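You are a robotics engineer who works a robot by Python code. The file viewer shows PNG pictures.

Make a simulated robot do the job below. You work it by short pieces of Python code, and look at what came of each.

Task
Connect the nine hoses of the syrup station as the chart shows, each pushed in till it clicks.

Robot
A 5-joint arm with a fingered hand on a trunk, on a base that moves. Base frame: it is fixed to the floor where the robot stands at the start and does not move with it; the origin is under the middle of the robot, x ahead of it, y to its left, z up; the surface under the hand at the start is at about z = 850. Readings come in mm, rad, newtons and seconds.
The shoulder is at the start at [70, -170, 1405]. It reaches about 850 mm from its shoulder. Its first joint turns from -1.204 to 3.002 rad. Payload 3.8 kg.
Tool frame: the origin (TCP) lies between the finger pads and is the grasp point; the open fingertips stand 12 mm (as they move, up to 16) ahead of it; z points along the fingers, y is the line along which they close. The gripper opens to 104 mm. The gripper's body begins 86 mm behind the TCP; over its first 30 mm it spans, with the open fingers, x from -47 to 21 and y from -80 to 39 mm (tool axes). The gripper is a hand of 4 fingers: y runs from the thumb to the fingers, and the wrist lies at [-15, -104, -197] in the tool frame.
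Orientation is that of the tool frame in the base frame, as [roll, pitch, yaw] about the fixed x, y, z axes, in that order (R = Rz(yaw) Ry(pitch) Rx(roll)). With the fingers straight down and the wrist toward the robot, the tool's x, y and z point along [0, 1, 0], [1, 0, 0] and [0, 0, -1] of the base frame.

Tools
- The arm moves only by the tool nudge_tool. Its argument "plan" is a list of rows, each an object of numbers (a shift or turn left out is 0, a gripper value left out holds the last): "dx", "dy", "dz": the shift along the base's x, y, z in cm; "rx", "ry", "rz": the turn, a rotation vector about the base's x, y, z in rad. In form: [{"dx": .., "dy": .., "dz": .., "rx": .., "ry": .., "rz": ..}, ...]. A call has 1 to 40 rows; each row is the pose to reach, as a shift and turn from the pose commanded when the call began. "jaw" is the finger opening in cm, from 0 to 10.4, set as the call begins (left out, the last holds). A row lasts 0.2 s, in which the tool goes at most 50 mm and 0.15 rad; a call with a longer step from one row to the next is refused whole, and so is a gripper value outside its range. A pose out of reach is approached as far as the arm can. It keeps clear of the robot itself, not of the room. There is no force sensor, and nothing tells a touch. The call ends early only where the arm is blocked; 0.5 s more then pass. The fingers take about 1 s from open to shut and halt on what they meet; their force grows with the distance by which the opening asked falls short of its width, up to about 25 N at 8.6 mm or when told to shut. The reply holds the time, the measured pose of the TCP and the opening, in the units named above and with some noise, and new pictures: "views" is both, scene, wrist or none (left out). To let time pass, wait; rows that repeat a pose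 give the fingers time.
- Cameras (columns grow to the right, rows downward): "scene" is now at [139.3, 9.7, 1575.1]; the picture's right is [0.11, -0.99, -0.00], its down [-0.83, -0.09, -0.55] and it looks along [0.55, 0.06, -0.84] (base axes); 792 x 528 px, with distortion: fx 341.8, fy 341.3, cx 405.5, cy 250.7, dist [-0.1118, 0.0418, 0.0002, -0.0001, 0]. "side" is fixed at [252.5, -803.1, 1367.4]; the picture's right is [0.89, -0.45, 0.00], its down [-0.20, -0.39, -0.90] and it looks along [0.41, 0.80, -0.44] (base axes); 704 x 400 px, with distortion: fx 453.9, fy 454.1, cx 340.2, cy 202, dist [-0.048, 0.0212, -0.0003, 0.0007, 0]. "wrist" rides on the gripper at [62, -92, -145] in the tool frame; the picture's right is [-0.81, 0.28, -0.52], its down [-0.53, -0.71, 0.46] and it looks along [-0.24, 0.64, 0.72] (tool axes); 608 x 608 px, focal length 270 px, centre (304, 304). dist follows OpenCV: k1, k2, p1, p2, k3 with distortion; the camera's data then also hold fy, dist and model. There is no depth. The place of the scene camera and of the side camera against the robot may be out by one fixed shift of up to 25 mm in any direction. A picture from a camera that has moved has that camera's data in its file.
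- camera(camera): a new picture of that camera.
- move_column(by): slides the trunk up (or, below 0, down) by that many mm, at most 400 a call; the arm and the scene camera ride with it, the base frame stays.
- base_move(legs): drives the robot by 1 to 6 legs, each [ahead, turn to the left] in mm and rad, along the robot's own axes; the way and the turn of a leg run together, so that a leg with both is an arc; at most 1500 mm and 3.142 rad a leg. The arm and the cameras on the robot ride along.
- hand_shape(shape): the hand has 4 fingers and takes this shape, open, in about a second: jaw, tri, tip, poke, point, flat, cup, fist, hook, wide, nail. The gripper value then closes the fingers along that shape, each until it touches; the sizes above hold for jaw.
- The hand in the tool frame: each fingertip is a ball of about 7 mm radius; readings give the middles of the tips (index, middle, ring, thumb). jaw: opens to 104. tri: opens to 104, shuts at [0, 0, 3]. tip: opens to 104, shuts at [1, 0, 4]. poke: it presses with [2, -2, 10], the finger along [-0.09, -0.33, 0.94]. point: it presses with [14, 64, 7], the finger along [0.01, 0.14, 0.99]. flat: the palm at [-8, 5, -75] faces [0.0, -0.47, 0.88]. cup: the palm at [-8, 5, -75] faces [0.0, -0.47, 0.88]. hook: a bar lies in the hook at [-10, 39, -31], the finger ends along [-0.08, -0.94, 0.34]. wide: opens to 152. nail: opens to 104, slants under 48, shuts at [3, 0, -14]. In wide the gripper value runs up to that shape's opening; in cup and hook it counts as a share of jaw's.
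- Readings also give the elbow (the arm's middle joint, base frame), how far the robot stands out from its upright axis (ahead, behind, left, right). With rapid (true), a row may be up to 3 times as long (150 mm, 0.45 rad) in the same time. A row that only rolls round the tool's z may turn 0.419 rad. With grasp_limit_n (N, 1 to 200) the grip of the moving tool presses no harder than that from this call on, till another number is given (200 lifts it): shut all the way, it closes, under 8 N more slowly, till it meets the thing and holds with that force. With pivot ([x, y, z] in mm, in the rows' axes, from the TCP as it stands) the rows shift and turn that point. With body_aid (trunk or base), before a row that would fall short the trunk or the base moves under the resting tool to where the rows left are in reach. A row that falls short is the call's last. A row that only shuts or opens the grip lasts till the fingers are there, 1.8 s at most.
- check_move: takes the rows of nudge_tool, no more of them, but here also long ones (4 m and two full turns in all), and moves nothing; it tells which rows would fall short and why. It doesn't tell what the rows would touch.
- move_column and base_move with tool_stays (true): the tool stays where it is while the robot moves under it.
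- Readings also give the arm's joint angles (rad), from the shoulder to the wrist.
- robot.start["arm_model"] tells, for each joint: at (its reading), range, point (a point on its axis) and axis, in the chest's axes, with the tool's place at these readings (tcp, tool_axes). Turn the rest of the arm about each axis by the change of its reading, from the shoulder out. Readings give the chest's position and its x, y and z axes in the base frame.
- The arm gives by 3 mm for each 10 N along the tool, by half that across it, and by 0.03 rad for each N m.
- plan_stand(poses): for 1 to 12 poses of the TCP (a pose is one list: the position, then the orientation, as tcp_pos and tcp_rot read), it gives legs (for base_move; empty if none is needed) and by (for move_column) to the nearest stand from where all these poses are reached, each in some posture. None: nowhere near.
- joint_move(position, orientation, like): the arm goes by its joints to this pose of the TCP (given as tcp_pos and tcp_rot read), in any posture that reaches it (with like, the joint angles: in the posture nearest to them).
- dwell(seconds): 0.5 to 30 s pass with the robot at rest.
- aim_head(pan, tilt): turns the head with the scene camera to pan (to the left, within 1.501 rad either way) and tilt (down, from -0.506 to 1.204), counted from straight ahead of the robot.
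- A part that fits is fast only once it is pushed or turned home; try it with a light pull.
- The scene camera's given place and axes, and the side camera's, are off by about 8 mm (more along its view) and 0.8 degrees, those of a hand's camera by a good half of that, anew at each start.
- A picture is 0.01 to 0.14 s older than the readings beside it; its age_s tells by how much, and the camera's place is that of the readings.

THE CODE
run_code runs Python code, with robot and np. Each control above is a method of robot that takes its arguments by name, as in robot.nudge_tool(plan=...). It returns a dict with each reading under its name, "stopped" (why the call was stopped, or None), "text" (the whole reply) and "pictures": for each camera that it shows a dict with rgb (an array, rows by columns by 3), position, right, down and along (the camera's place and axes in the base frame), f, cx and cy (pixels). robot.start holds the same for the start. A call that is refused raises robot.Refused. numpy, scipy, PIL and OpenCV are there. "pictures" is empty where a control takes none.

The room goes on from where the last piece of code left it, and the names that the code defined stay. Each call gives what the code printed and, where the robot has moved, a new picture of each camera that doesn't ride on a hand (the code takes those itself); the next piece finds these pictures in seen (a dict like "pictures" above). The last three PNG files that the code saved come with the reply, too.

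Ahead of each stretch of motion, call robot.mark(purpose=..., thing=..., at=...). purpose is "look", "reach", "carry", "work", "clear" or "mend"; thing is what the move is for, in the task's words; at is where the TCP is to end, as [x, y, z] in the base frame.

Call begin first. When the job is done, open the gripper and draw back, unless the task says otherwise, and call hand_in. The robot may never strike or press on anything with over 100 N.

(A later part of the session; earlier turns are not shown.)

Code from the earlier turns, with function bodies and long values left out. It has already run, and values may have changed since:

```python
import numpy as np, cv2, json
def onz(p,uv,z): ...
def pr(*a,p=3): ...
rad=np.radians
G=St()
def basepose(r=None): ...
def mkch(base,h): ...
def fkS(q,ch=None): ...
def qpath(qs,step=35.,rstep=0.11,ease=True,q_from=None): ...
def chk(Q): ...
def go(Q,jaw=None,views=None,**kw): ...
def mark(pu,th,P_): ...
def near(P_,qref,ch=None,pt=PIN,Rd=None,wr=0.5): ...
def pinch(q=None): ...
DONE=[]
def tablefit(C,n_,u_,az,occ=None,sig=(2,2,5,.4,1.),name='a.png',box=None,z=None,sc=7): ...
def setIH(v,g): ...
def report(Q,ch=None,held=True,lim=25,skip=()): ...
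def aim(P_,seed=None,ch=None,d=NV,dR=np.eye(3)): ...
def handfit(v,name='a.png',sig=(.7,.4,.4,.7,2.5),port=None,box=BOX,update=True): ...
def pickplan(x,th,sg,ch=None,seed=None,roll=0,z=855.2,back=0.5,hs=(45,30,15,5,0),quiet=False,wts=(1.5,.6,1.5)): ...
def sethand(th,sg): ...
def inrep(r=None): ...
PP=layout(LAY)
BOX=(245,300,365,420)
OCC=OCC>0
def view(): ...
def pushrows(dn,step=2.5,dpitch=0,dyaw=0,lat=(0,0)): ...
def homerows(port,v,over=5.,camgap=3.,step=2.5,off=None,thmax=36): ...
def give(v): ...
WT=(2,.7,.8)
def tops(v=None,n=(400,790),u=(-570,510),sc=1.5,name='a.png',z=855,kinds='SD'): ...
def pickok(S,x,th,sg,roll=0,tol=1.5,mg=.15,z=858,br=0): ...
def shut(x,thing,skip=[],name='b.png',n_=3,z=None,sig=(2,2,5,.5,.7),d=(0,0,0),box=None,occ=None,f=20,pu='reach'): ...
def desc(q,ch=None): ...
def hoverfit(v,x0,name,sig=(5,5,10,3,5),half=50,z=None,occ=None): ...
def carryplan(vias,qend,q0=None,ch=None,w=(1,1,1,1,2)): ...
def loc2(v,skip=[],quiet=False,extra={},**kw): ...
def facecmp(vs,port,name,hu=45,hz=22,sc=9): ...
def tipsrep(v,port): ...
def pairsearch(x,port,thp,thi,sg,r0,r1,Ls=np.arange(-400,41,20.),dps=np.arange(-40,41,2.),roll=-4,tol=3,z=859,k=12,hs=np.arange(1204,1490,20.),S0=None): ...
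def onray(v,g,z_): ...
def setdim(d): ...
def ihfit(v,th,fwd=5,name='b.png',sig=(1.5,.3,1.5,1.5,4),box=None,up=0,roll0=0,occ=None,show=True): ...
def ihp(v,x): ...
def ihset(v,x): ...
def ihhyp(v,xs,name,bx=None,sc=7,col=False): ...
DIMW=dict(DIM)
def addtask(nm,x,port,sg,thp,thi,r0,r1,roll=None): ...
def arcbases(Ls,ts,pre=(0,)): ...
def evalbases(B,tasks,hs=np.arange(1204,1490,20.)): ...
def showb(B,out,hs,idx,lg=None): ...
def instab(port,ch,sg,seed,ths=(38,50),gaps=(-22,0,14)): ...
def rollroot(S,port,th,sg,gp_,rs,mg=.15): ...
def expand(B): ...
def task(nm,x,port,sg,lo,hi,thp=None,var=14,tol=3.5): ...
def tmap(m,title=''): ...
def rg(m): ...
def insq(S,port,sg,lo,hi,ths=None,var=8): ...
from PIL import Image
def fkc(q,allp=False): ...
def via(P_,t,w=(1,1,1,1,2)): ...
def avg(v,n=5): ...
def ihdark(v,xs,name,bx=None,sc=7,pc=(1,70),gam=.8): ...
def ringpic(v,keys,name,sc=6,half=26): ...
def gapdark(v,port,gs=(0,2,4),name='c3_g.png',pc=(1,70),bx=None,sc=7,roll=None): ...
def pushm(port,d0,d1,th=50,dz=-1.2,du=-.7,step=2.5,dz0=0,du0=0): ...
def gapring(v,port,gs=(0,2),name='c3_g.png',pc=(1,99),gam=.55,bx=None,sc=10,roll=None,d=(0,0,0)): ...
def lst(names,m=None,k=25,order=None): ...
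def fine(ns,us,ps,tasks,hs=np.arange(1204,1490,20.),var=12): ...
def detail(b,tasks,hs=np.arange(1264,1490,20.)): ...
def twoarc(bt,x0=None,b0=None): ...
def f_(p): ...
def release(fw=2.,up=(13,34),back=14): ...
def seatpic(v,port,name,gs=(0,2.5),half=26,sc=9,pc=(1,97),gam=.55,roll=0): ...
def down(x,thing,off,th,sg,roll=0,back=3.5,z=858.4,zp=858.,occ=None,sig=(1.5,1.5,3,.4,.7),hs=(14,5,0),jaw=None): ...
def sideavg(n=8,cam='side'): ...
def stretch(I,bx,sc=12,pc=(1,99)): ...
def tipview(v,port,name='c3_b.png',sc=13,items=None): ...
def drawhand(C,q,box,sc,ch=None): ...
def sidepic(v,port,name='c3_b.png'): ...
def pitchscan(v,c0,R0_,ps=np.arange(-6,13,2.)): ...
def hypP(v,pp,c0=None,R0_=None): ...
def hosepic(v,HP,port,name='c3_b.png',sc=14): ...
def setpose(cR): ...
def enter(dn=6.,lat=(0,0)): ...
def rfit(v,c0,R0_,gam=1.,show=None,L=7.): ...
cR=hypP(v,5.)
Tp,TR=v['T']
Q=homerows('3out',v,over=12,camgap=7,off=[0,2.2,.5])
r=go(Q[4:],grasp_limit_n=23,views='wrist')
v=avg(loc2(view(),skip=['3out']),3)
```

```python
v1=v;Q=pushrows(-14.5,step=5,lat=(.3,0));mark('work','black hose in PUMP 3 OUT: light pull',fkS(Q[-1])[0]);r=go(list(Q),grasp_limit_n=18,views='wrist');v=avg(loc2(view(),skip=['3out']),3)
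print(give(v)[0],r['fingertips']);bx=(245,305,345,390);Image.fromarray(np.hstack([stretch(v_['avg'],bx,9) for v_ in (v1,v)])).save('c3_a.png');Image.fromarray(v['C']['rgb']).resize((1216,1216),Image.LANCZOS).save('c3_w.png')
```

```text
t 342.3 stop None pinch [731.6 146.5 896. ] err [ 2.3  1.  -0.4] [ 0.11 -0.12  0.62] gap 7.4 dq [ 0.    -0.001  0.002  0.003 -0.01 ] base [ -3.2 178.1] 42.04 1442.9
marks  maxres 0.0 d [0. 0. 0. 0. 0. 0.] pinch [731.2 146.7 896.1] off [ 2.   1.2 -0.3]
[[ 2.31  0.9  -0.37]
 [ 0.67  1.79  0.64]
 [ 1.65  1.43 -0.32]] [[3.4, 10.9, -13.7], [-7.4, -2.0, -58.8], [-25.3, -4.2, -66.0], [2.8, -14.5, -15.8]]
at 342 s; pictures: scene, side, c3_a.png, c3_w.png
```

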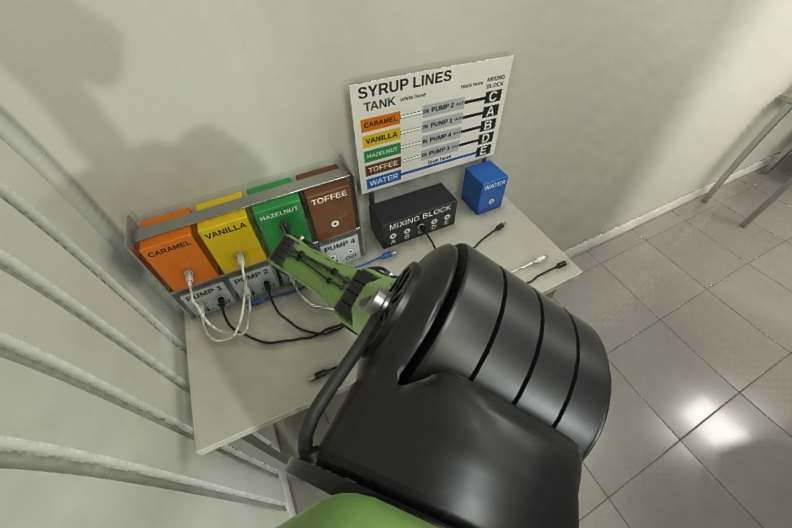

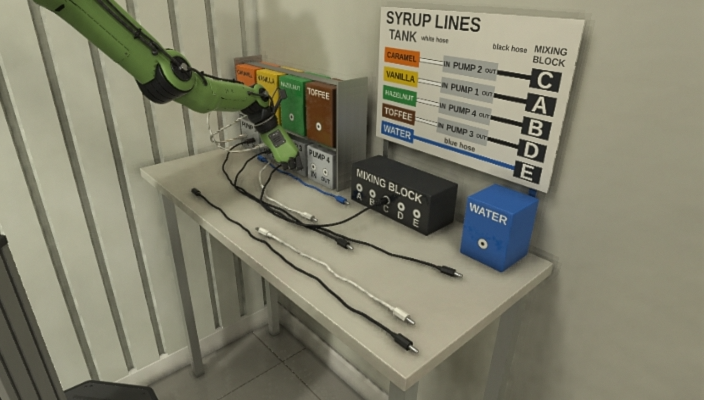

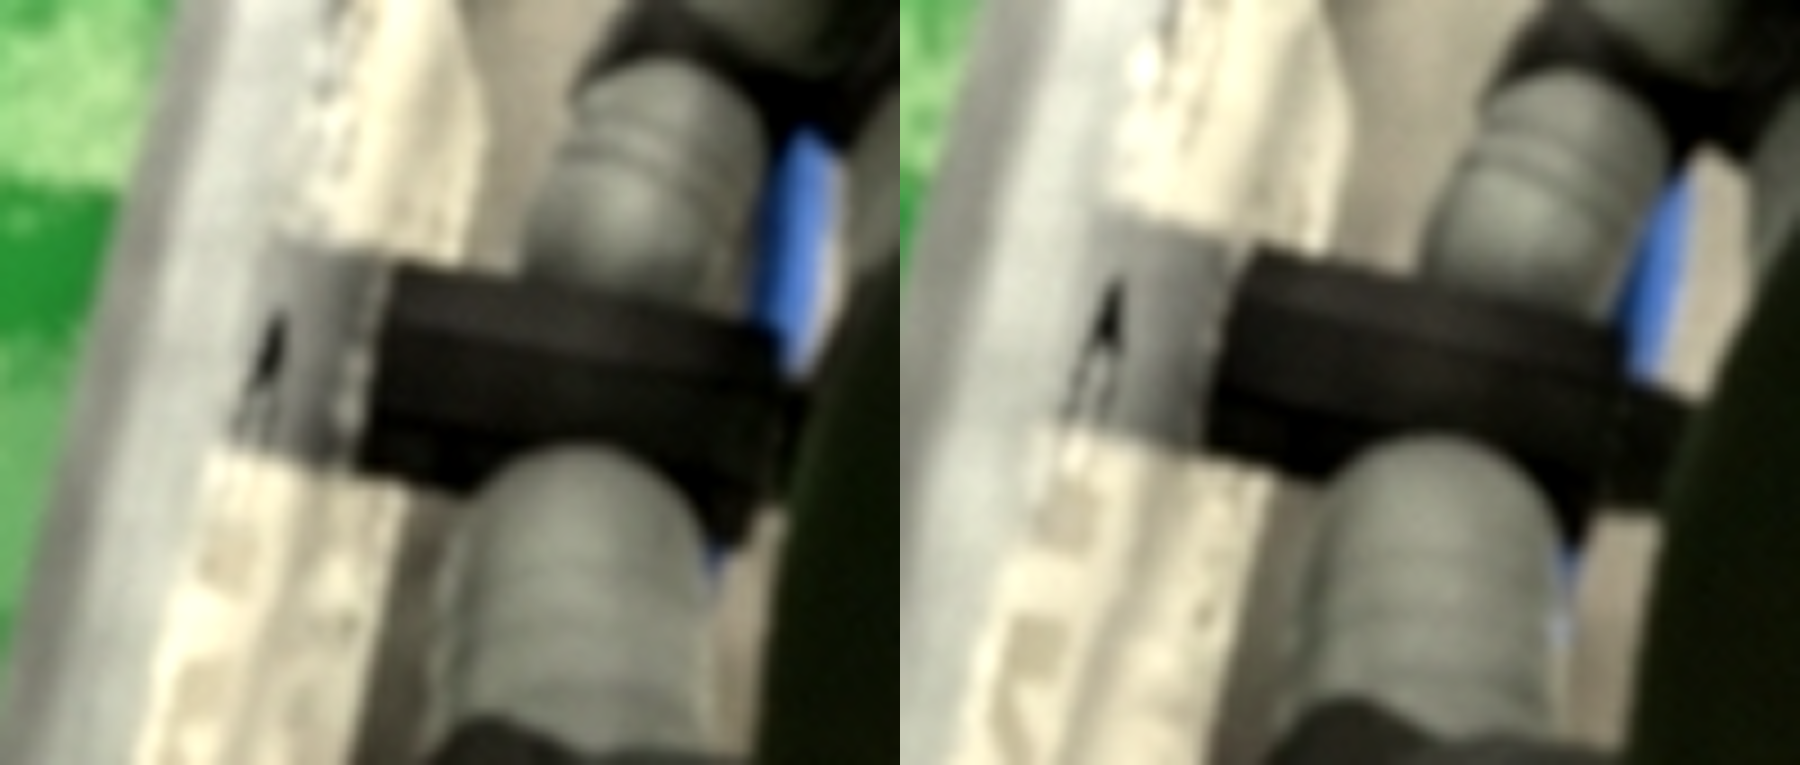

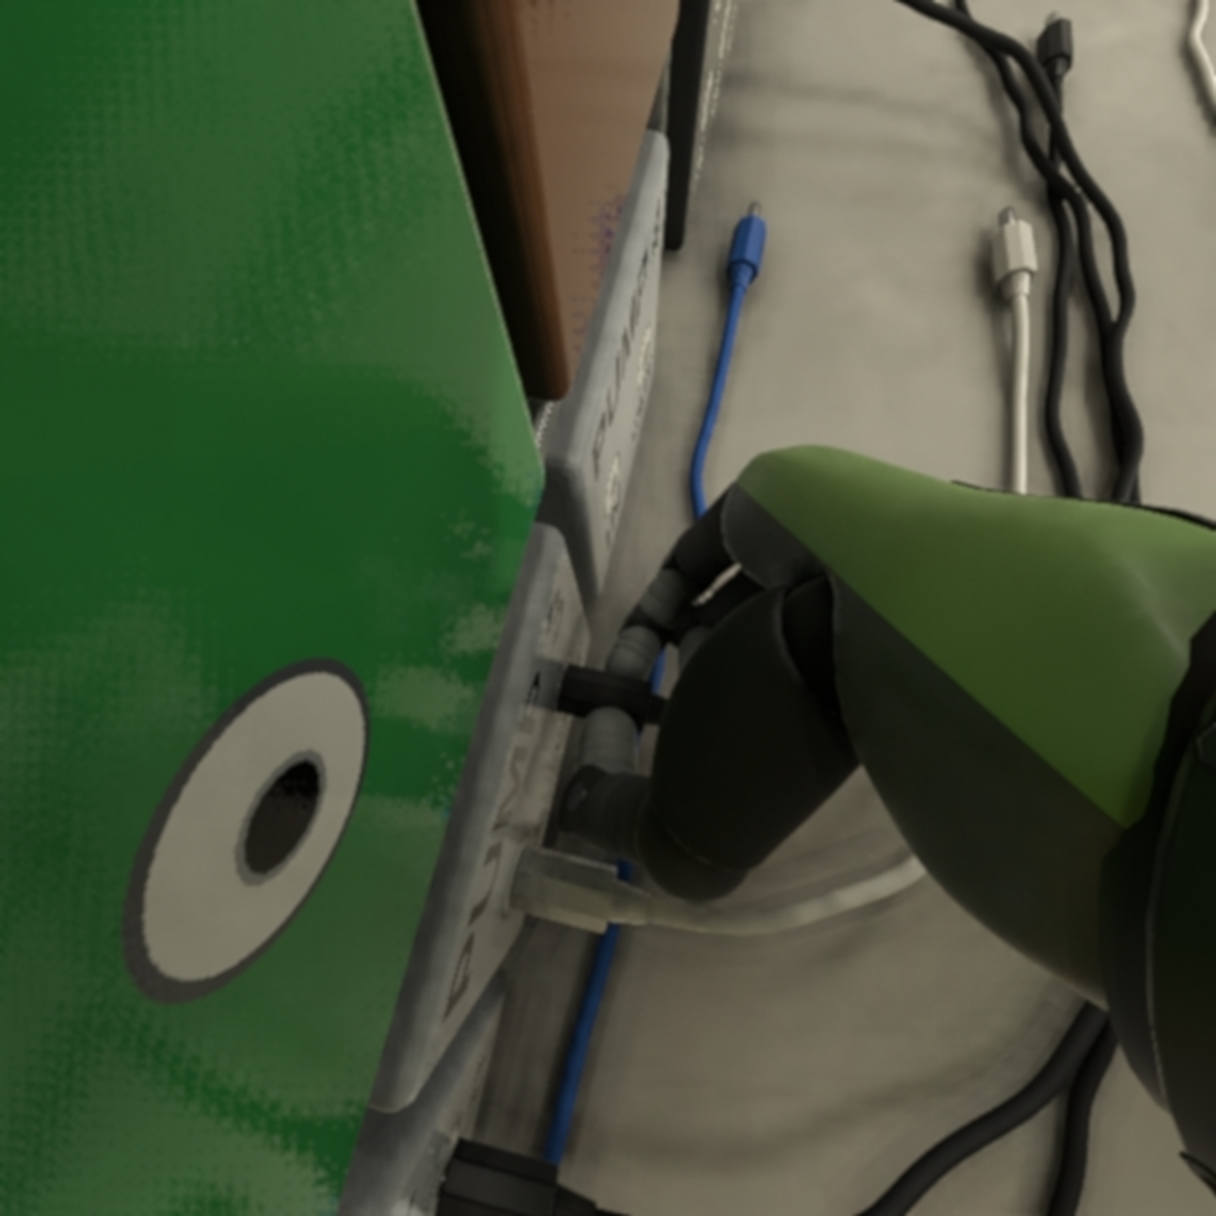

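```python
DONE.append('3out');Qa=release(fw=1.5,up=(13,32),back=16);tops(None,name='c3_t.png',kinds='D',sc=1.45)
b_,h_=basepose();xW=np.array([486,-78,95.]);sethand(26,1)
for hh in (h_,1465,1486):
    ch=mkch(b_,hh);ok,qq,res=pickok(np.array([[*b_,hh]]),xW,26,1,roll=10,tol=9);print(hh,res)
    qs=pickplan(xW,26,1,ch=ch,seed=qq[0],z=859.3,back=3.5,hs=(20,5,0),wts=WT,roll=10);print(desc(qs[-1],ch));report(qs[-1:],ch,held=False)
    print(insq(np.array([[*b_,hh]]),'4in',1,-5,60,var=99)[1:])
```

```text
1442.9 [-4.4]
pick q [-0.79  0.87  1.25  0.1   1.77] err roll,pitch,yaw [-1.5 -2.1 -4.1] 0.29
q [-0.79  0.87  1.25  0.1   1.77] pinch [486. -82. 860.] az 90 el -2 roll 5 cam [ 404.  -72. 1020.] wrist [ 393. -162. 1030.] elbow [ 236. -183. 1267.]
clear table/itip:1@0 table/ttip:3@0 table/idip:4@0 table/rpip:6@0 table/tip2:7@0 table/mpip:10@0 table/rdip:10@0 table/mdip:11@0 table/imid:15@0 | margin 0.36
(array([[26.06, 25.25, 20.69, 19.48]]), array([[ 0.33,  0.58,  0.82, -0.97,  2.61]]))
1465 [-7.65]
pick q [-0.71  0.79  1.19  0.06  1.7 ] err roll,pitch,yaw [-2.5 -4.  -6.7] 0.4
q [-0.71  0.79  1.19  0.06  1.7 ] pinch [486. -81. 860.] az 88 el -3 roll 4 cam [ 401.  -63. 1018.] wrist [ 386. -152. 1030.] elbow [ 225. -170. 1266.]
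clear table/itip:1@0 table/ttip:3@0 table/idip:5@0 table/tip2:7@0 table/rpip:8@0 table/mpip:11@0 table/mdip:12@0 table/rdip:12@0 table/imid:16@0 | margin 0.44
(array([[27.87, 26.89, 22.39, 20.99]]), array([[ 0.39,  0.55,  0.65, -0.86,  2.58]]))
1486 [-10.42]
pick q [-0.64  0.73  1.12  0.03  1.63] err roll,pitch,yaw [-3.1 -6.2 -8.5] 0.42
q [-0.64  0.73  1.12  0.03  1.63] pinch [486. -81. 860.] az 86 el -5 roll 3 cam [ 400.  -54. 1016.] wrist [ 382. -143. 1032.] elbow [ 219. -155. 1266.]
clear table/itip:2@0 table/ttip:3@0 table/idip:6@0 table/tip2:6@0 table/rpip:10@0 table/mpip:12@0 table/mdip:13@0 table/rdip:13@0 table/imid:17@0 | margin 0.51
(array([[nan, nan, nan, nan]]), array([[0., 0., 0., 0., 0.]]))
at 342 s; pictures: c3_t.png
```

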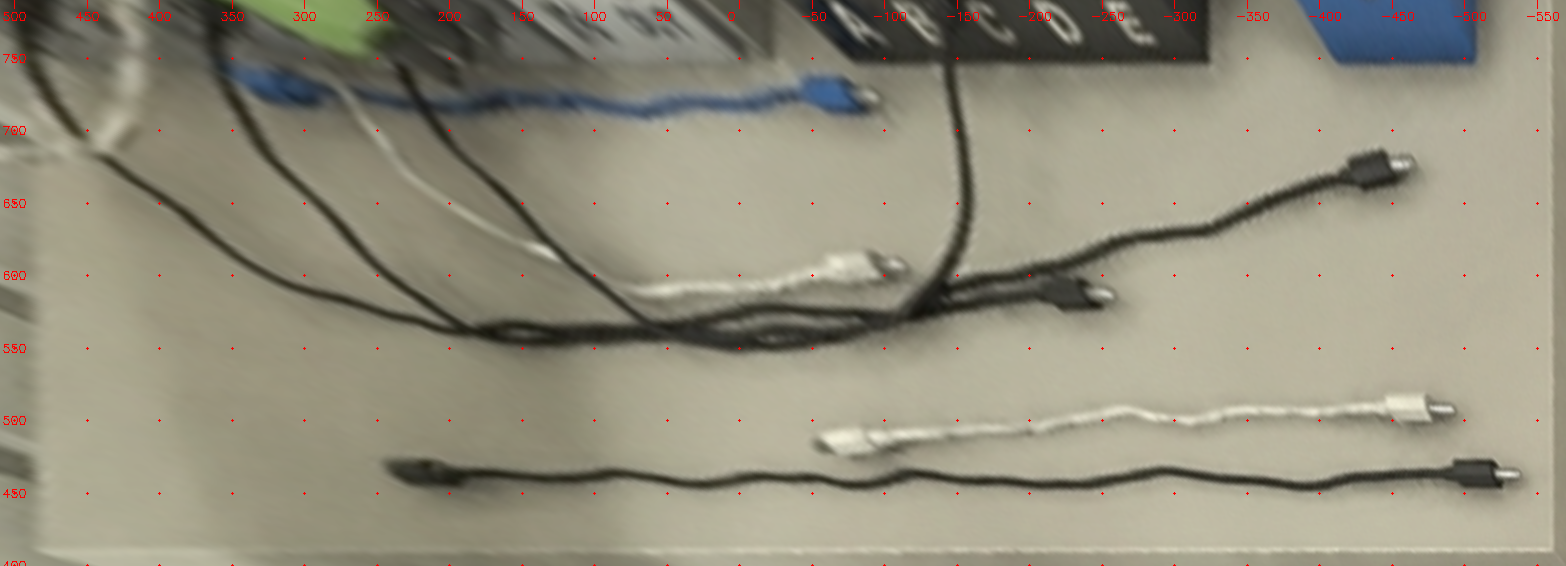

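```python
setdim(DIMW);G.th=27;sethand(27,1);xW=np.array([484,-78,95.])
qs=pickplan(xW-[-2.5,1.5,0],27,1,seed=np.array([-.79,.87,1.25,.1,1.77]),z=859,back=3.5,hs=(45,20,5,0),wts=WT,roll=9)
vs=carryplan([(650,90,955),(540,-30,935)],qs[0],q0=Qa[-1]);Qb=list(qpath(vs+qs[:2],q_from=Qa[-1],step=38,rstep=.125));print(len(Qb),chk(Qa+Qb));report(Qa+Qb,held=False,skip=['3out'])
mark('clear','black hose in PUMP 3 OUT',fkS(Qa[-1])[0]);go(Qa,jaw=2.4,grasp_limit_n=200)
mark('reach','white hose for PUMP 4 IN',fkS(qs[-1])[0]);r=go(Qb,views='wrist');v=avg(loc2(view()),3)
x,g=hoverfit(v,xW,'c3_a.png',half=45,sig=(3,4,5,.5,1),z=858.1,occ=OCC)
Image.fromarray(v['C']['rgb']).resize((1216,1216),Image.LANCZOS).save('c3_w.png')
```

```text
pick q [-0.78  0.86  1.22  0.15  1.77] err roll,pitch,yaw [-1.1 -1.8 -3.3] 0.22
q [-0.25  0.73  1.58 -0.92  2.34] pinch [651.  90. 954.] az 37 el 14 roll 11 cam [ 579.  121. 1117.] wrist [ 501.   76. 1101.] elbow [ 288.  -92. 1190.]
q [-0.85  1.11  1.38  0.17  2.07] pinch [541. -30. 934.] az 94 el 6 roll 8 cam [ 465.  -50. 1096.] wrist [ 460. -142. 1092.] elbow [ 296. -190. 1321.]
19 every row is in reach
clear rack/cam:8@0 rack/tip2:9@1 rack/itip:11@0 rack/ttip:11@1 3in/tip2:13@0 rack/idip:15@0 rack/imid:20@1 table/itip:20@23 table/idip:23@23 table/rpip:23@23 table/ttip:23@23 rack/ipip:24@0 | margin 0.24
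t 343.8 stop None pinch [710.3 141.3 930. ] err [-2.9  2.5  0.5] [-0.01 -0.12  0.49] gap 24.8 dq [-0.014 -0.001  0.022 -0.003 -0.   ] base [ -3.2 178.1] 42.04 1442.9
t 347.9 stop None pinch [483.8 -81.  879.6] err [-3.1  2.   0.6] [-0.01  0.37  0.54] gap 24.7 dq [-0.012  0.007  0.014 -0.003  0.002] base [ -3.2 178.1] 42.04 1442.9
marks 4in 4out A B D E p3b p4a p4b p4m p4i p4o m0 m1 m2 lB lC lD lE maxres 0.26 d [ 0.4  0.7 -0.4  0.7  0.3 -0.4] pinch [484.6 -80.6 879.2] off [-2.2  2.4  0.2]
table fit [483.4 -84.   97.4 858.    0.    0.4] 134.4
at 348 s; pictures: scene, side, c3_a.png, c3_w.png
```

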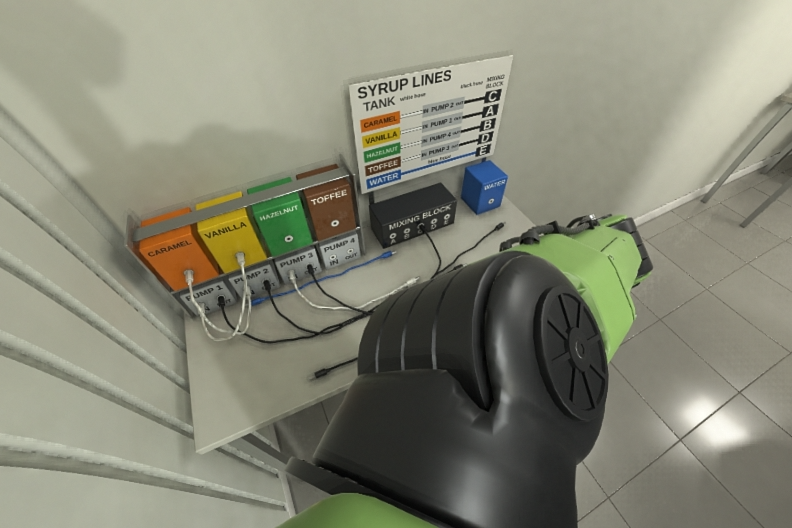

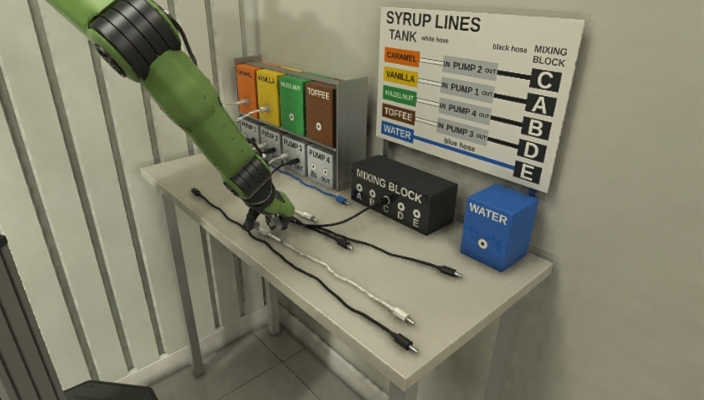

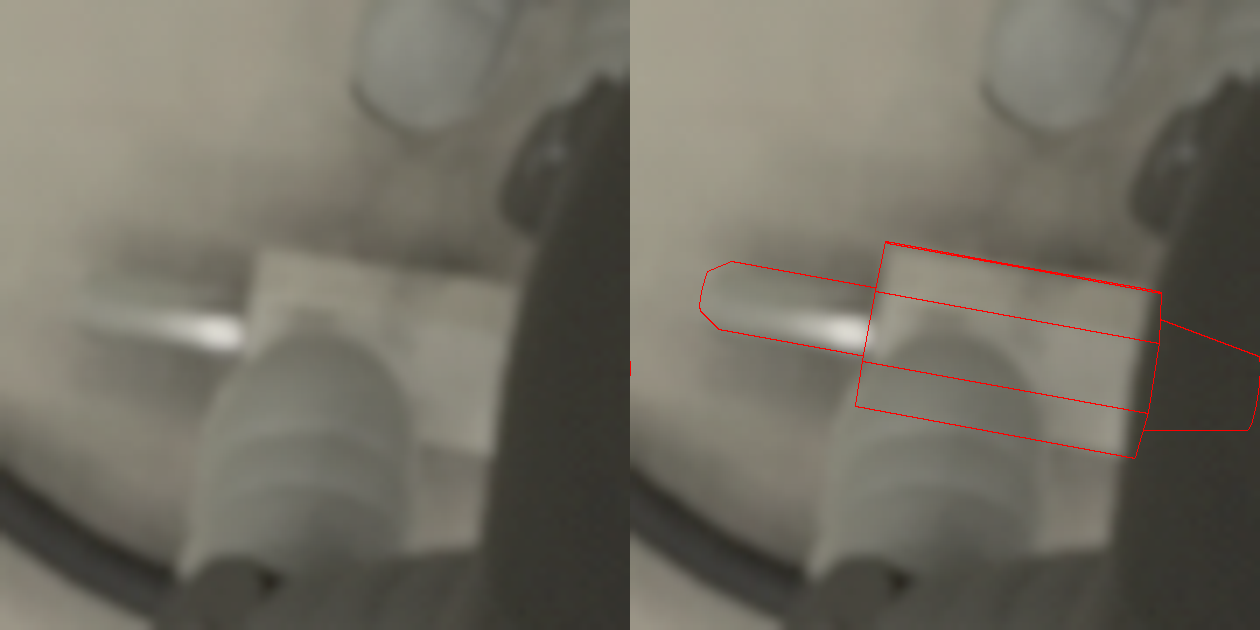

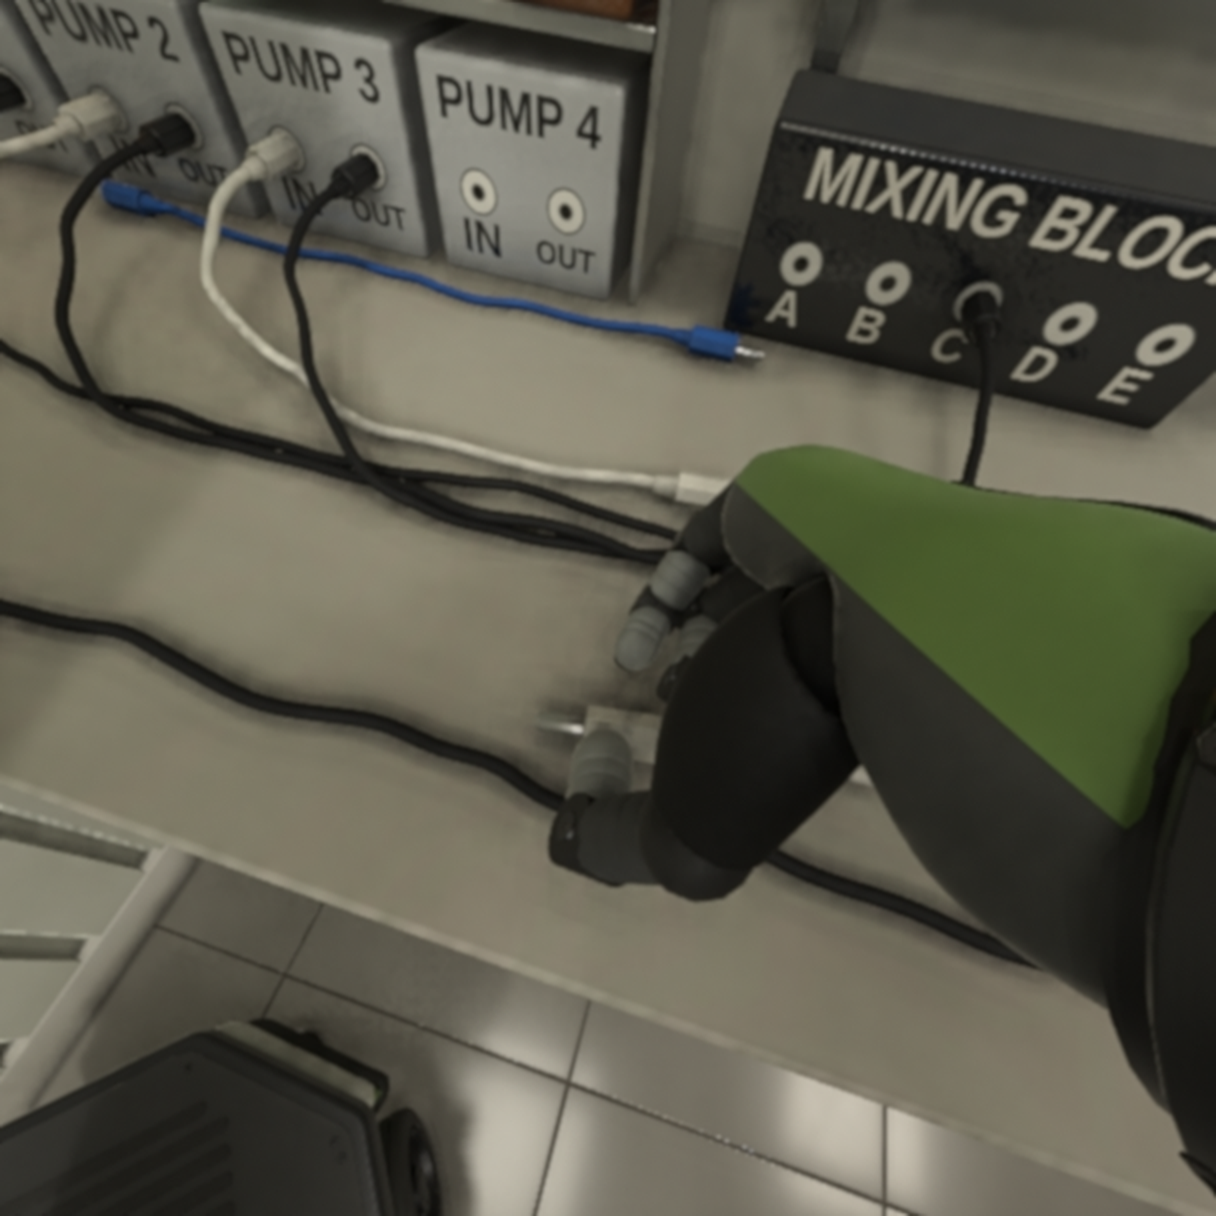

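```python
print(onz(v['C'],np.array([555,800])/2-.25,853.3),onz(v['C'],np.array([780,855])/2-.25,853.3))
x,g,v=down(x,'white hose for PUMP 4 IN',np.array([-2.4,2.3,.6]),28,1,roll=11,z=859.2,zp=858.1,hs=(7,0))
```

```text
[458.08 -70.39 853.3 ] [ 463.47 -139.82  853.3 ]
pick q [-0.79  0.87  1.22  0.13  1.78] err roll,pitch,yaw [-2.2 -3.9 -6.4] 0.45
t 348.7 stop None pinch [483.8 -87.5 859.3] err [-2.2  2.3  0.3] [0.04 0.22 0.73] gap 24.7 dq [-0.011  0.005  0.019 -0.006 -0.001] base [ -3.2 178.1] 42.04 1442.9
marks 4in 4out A B D E p4b p4i p4o m0 m1 m2 m3 lB lC lD lE maxres 0.31 d [-0.7  0.1 -0.3 -1.5  0.3 -1.2] pinch [483.2 -86.9 859.3] off [-2.7  2.9  0.4]
table fit [483.5 -84.7  97.7 858.5   0.8   0.4] 337.0
tips z [857.2, 861.3] tips-plug (fwd,left,up) [-2.1 -0.7  0.8] PIN-plug [-2.1  0.5  0.8]
at 349 s; pictures: scene, side, c3_a.png
```

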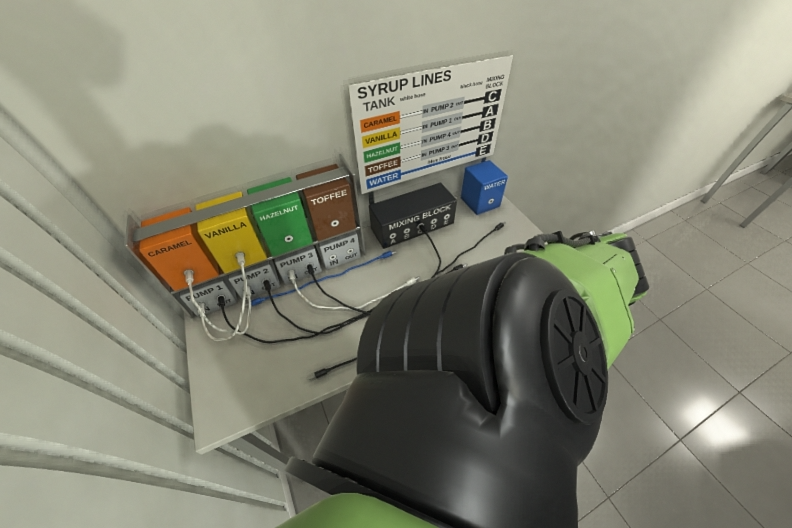

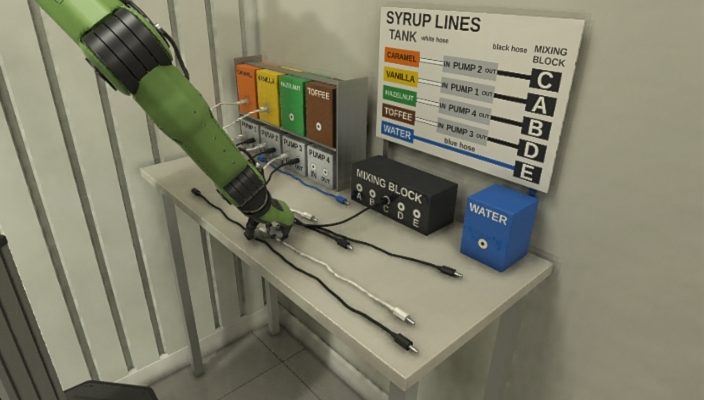

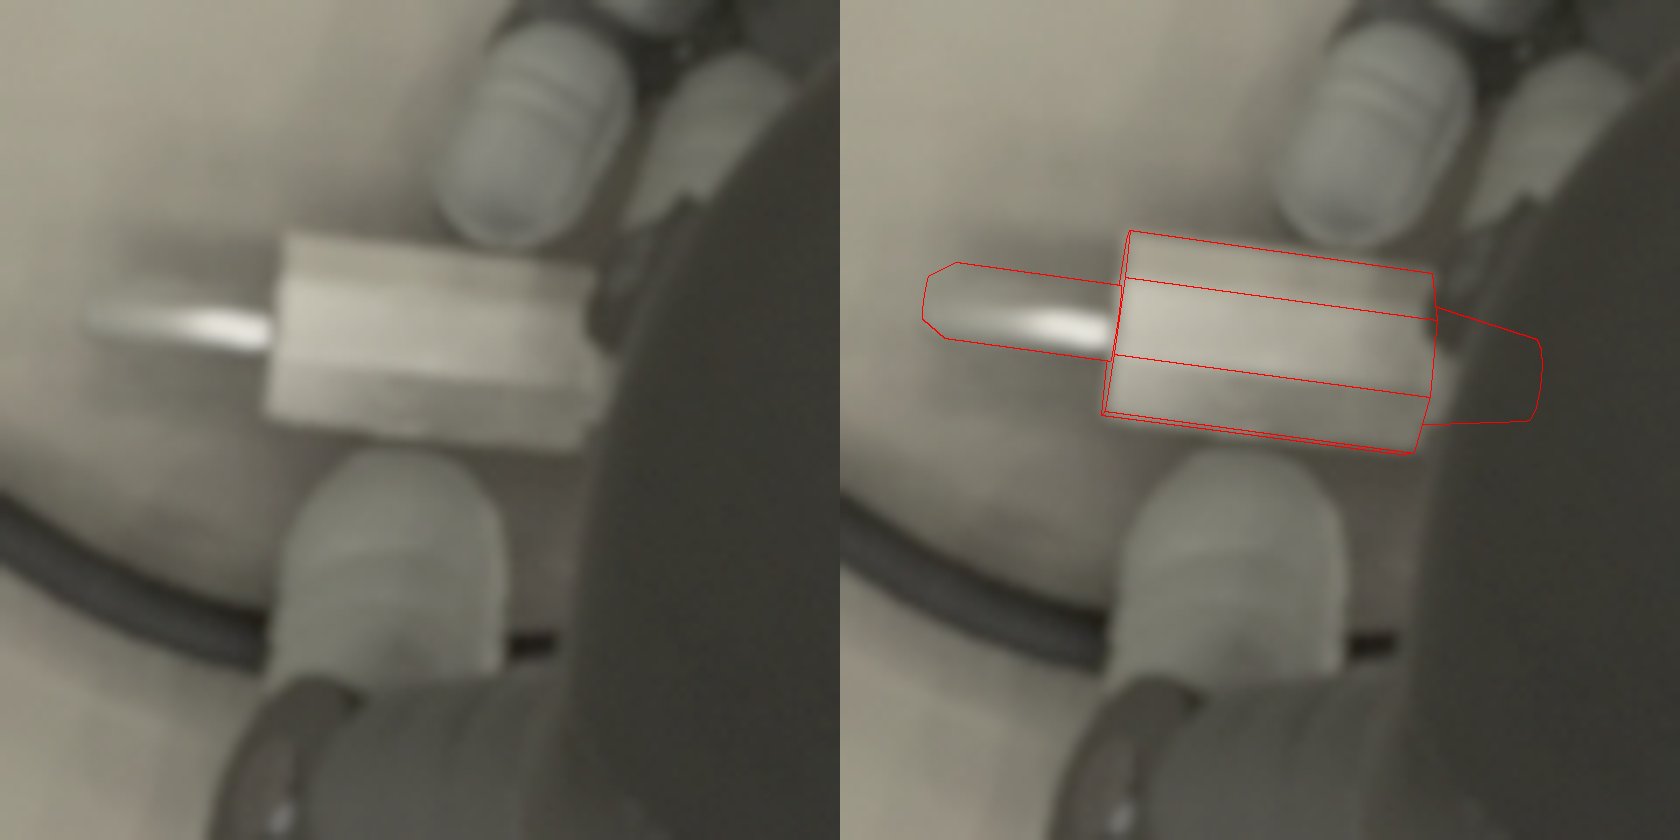

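```python
x,g,v=shut(x,'white hose for PUMP 4 IN',name='c3_a.png',z=858.3,d=(0.3,-1.3,-.6),f=6,sig=(1.5,1.5,4,.5,.7));v=avg(loc2(v),4);x,g=tablefit(v['C'],*x[:3],OCC,box=BOX,sig=(1,1,2,.4,.4),name='c3_a.png',z=858.3);setIH(v,g);inrep();G.ref=(v,G.c.copy(),G.Rp.copy())
```

```text
t 349.8 stop None pinch [483.9 -88.7 858.5] err [-2.4  2.4  0.1] [-0.14  0.39  0.29] gap 12.6 dq [-0.013  0.005  0.022 -0.015  0.005] base [ -3.2 178.1] 42.04 1442.9
rings ['4in', '4out', 'A', 'B', 'D', 'E'] maxres 0.04 d [ 0.2  0.1  0.2 -0.7 -0.2 -1.3] pinch [484.6 -88.4 858.3] off [-1.6  2.7 -0.1]
tips [array([498. , -88.7, 856.3]), array([469.9, -87.3, 860.9])] [[3.6, 12.2, -13.5], [-7.8, -4.2, -49.5], [-24.4, -7.1, -58.2], [3.2, -16.3, -15.3]]
table fit [483.7 -85.4  93.4 858.8   0.2   0.5] 262.3
plug centre vs tips (fwd,left,up) [2.5 0.4 0.2] yaw 6.1 theta 23.8 tip dist 28.6
marks 4in 4out A B D E p4b p4i p4o m0 m1 m2 m3 lB lC lD lE maxres 0.31 d [ 0.2  0.2  0.2 -0.6 -0.1 -1.4] pinch [484.7 -88.3 858.3] off [-1.6  2.8 -0.1]
table fit [483.7 -85.3  93.4 858.7  -0.    0.5] 259.0
plug centre vs tips (fwd,left,up) [2.6 0.4 0. ] yaw 6.1 theta 24.1 tip dist 28.6
at 350 s; pictures: scene, side, c3_a.png
```

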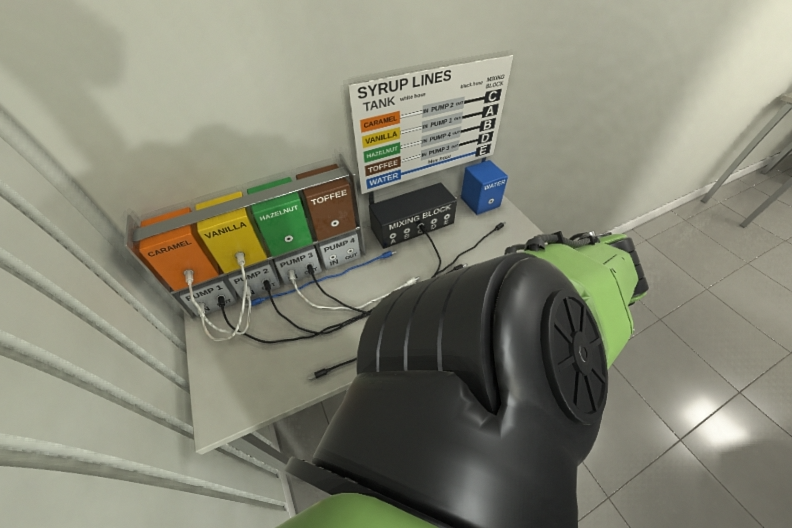

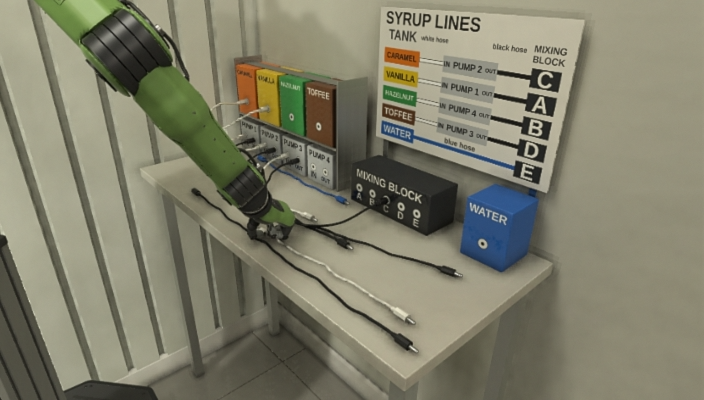

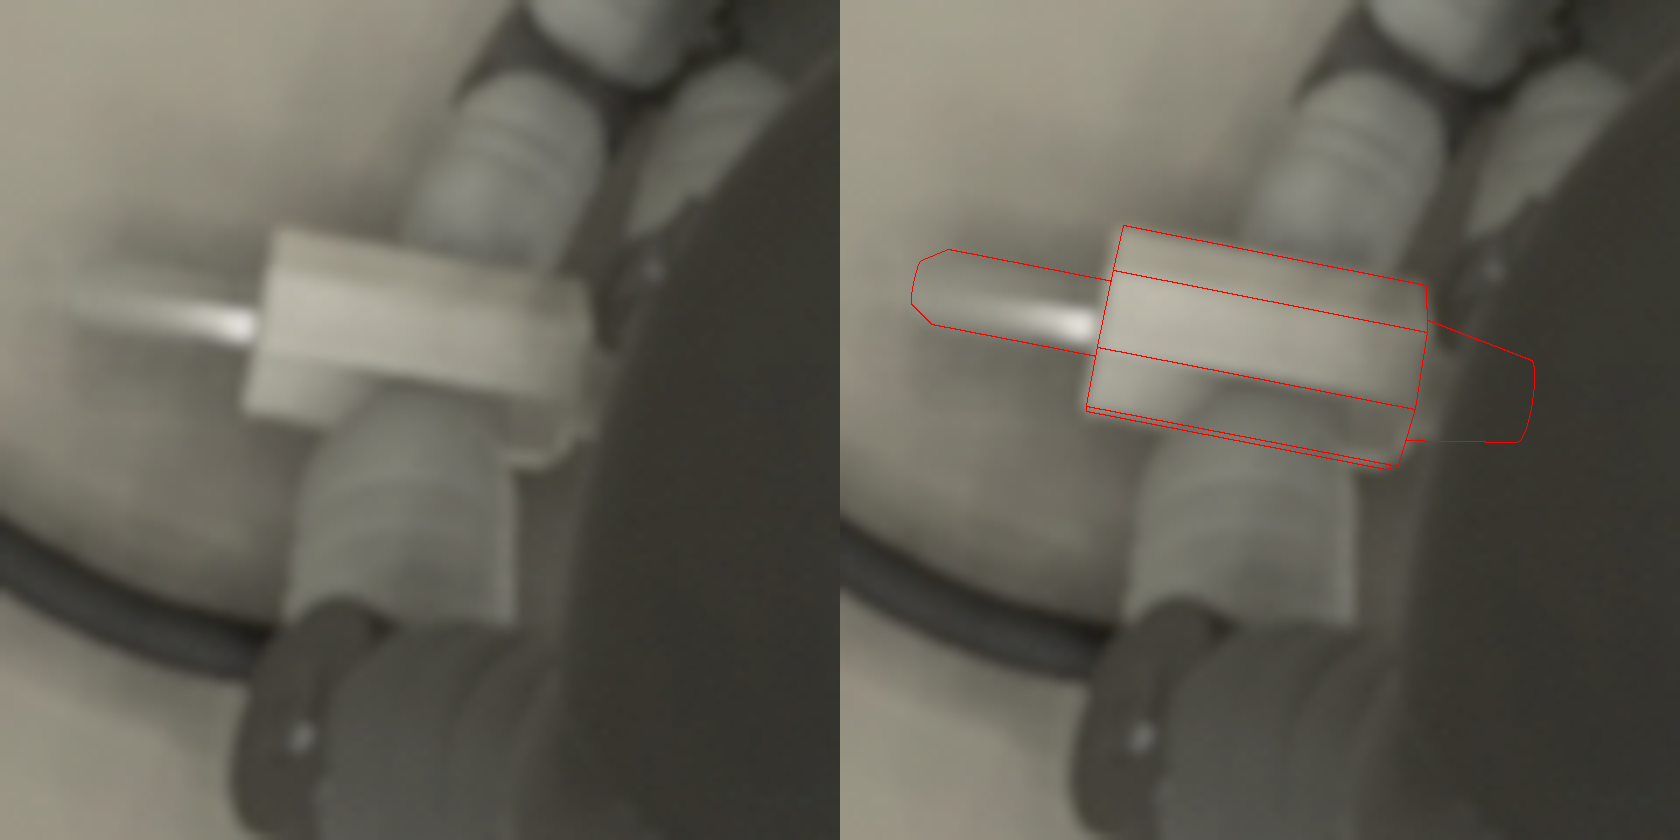

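```python
OFFp=np.array([-2.8,2.3,0]);sd=np.array([.33,.58,.82,-.97,2.61])
qS=G.q.copy();qe,ro,e=aim(PP['4in']-[13,0,0]-OFFp,sd);qp,_,_=aim(PP['4in']-[36,0,-3]-OFFp,sd);print(desc(qe))
ql=near(pinch(qS)+[0,2,14],qS,wr=1)
V=[ql]+[via(P_,t) for P_,t in [((495,-10,895),.22),((550,55,912),.5),((630,76,908),.8)]]+[qp,qe]
Q=qpath(V,step=30,rstep=.115);print(len(Q),chk(Q));report(Q)
for gp in (0,-16): q,ro,e=aim(PP['4in']-[gp,0,0]-OFFp,sd);print(desc(q));report([q])
```

```text
q [ 0.38  0.54  0.82 -1.25  2.41] pinch [707.  76. 895.] az 0 el 0 roll 16 cam [ 722.  127. 1067.] wrist [ 632.  142. 1080.] elbow [ 379.   61. 1183.]
q [-0.8   0.92  1.44  0.06  1.93] pinch [496. -10. 894.] az 93 el 9 roll 7 cam [ 417.  -26. 1056.] wrist [ 406. -117. 1051.] elbow [ 249. -187. 1279.]
q [-0.61  0.83  1.6  -0.4   2.1 ] pinch [551.  55. 911.] az 72 el 12 roll 8 cam [ 470.   60. 1072.] wrist [ 428.  -22. 1063.] elbow [ 251. -159. 1239.]
q [-0.07  0.59  1.43 -1.27  2.28] pinch [631.  76. 907.] az 23 el 2 roll 11 cam [ 612.  141. 1074.] wrist [ 523.  118. 1082.] elbow [ 295.  -35. 1160.]
22 every row is in reach
clear rack/ntip:9@21 table/itip:10@0 table/plug:11@0 rack/cam:11@21 table/idip:13@0 table/ttip:13@0 table/rpip:14@0 table/tip2:17@0 table/mpip:18@0 table/ntip:18@0 table/rdip:19@0 table/mdip:20@0 | margin 0.32
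q [ 0.44  0.54  0.71 -1.2   2.39] pinch [720.  76. 895.] az 0 el 0 roll 16 cam [ 735.  125. 1068.] wrist [ 645.  139. 1081.] elbow [ 392.   72. 1193.]
clear rack/ntip:-4@0 rack/cam:-2@0 rack/tip2:16@0 rack/plug:18@0 rack/ttip:20@0 rack/itip:23@0 3out/tip2:24@0 | margin 0.62
q [ 0.55  0.54  0.54 -1.1   2.34] pinch [736.  76. 895.] az 0 el 0 roll 18 cam [ 751.  120. 1069.] wrist [ 661.  134. 1082.] elbow [ 410.   87. 1210.]
clear rack/ntip:-20@0 rack/cam:-18@0 rack/tip2:0@0 rack/plug:2@0 rack/ttip:4@0 rack/itip:7@0 rack/idip:11@0 rack/tmid:12@0 rack/imid:15@0 rack/ipip:19@0 rack/tbase:20@0 rack/mdip:25@0 | margin 0.5
at 350 s; pictures: scene, side
```

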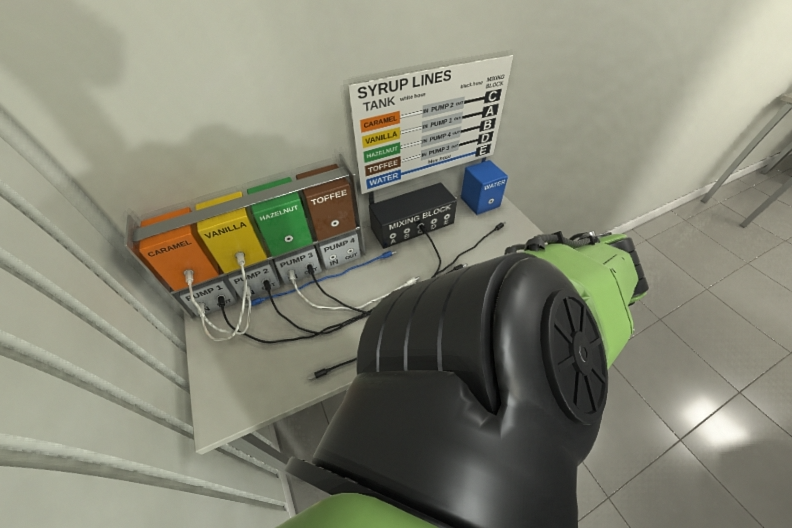

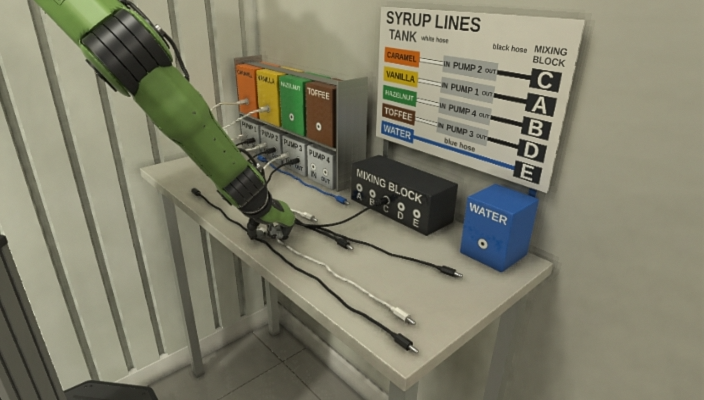

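```python
d3=np.array([np.cos(rad(3)),rad(1.5),np.sin(rad(3))]);d3/=np.linalg.norm(d3)
qe,ro,e=aim(PP['4in']-[13,0,1]-OFFp,sd,d=d3);qp,_,_=aim(PP['4in']-[36,0,-3]-OFFp,sd,d=d3);V[-2:]=[qp,qe];Q=qpath(V,step=30,rstep=.115);report(Q[-3:])
mark('carry','white hose to PUMP 4 IN',fkS(qe)[0]);r=go([qS,qS]+list(Q),grasp_limit_n=13,views='wrist');v=avg(loc2(view()),4)
handfit(v,'c3_a.png',sig=(.8,.5,.5,2,3),port='4in');inrep();print(r['fingertips'])
HP={pp:hypP(v,pp) for pp in (0,3,6)};hosepic(v,HP,'4in')
```

```text
clear rack/ntip:9@2 rack/cam:21@2 | margin 0.52
t 355.3 stop None pinch [704.9  76.6 891.6] err [-2.7  1.2 -0.5] [-0.14  0.08  0.17] gap 11.0 dq [-0.012 -0.002  0.025 -0.015  0.004] base [ -3.2 178.1] 42.04 1442.9
marks 4in 4out p3b p4a p4b p4m p4i maxres 0.27 d [-0.1  0.8  0.3  1.3 -1.9 -0.1] pinch [704.8  77.2 891.7] off [-2.8  1.9 -0.4]
in hand change [ 0.5 -0.3 -0.3 -0.5  5.6  0.6] 176 tip moved [ 0.4 -0.6  2.7]
tip-port [-12.6  -1.8   1. ] axis deg [-0.6  8.1]
plug centre vs tips (fwd,left,up) [ 3.4  1.8 -0.5] yaw 6.9 theta 18.4 tip dist 26.1
[[3.2, 12.6, -14.1], [-7.7, -1.7, -59.2], [-24.7, -5.0, -65.4], [3.2, -13.5, -15.1]]
0 [-12.95  -2.5   -2.23]
3 [-12.85  -1.77  -0.26]
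6 [-12.62  -1.73   1.47]
at 355 s; pictures: scene, side, c3_a.png, c3_b.png
```

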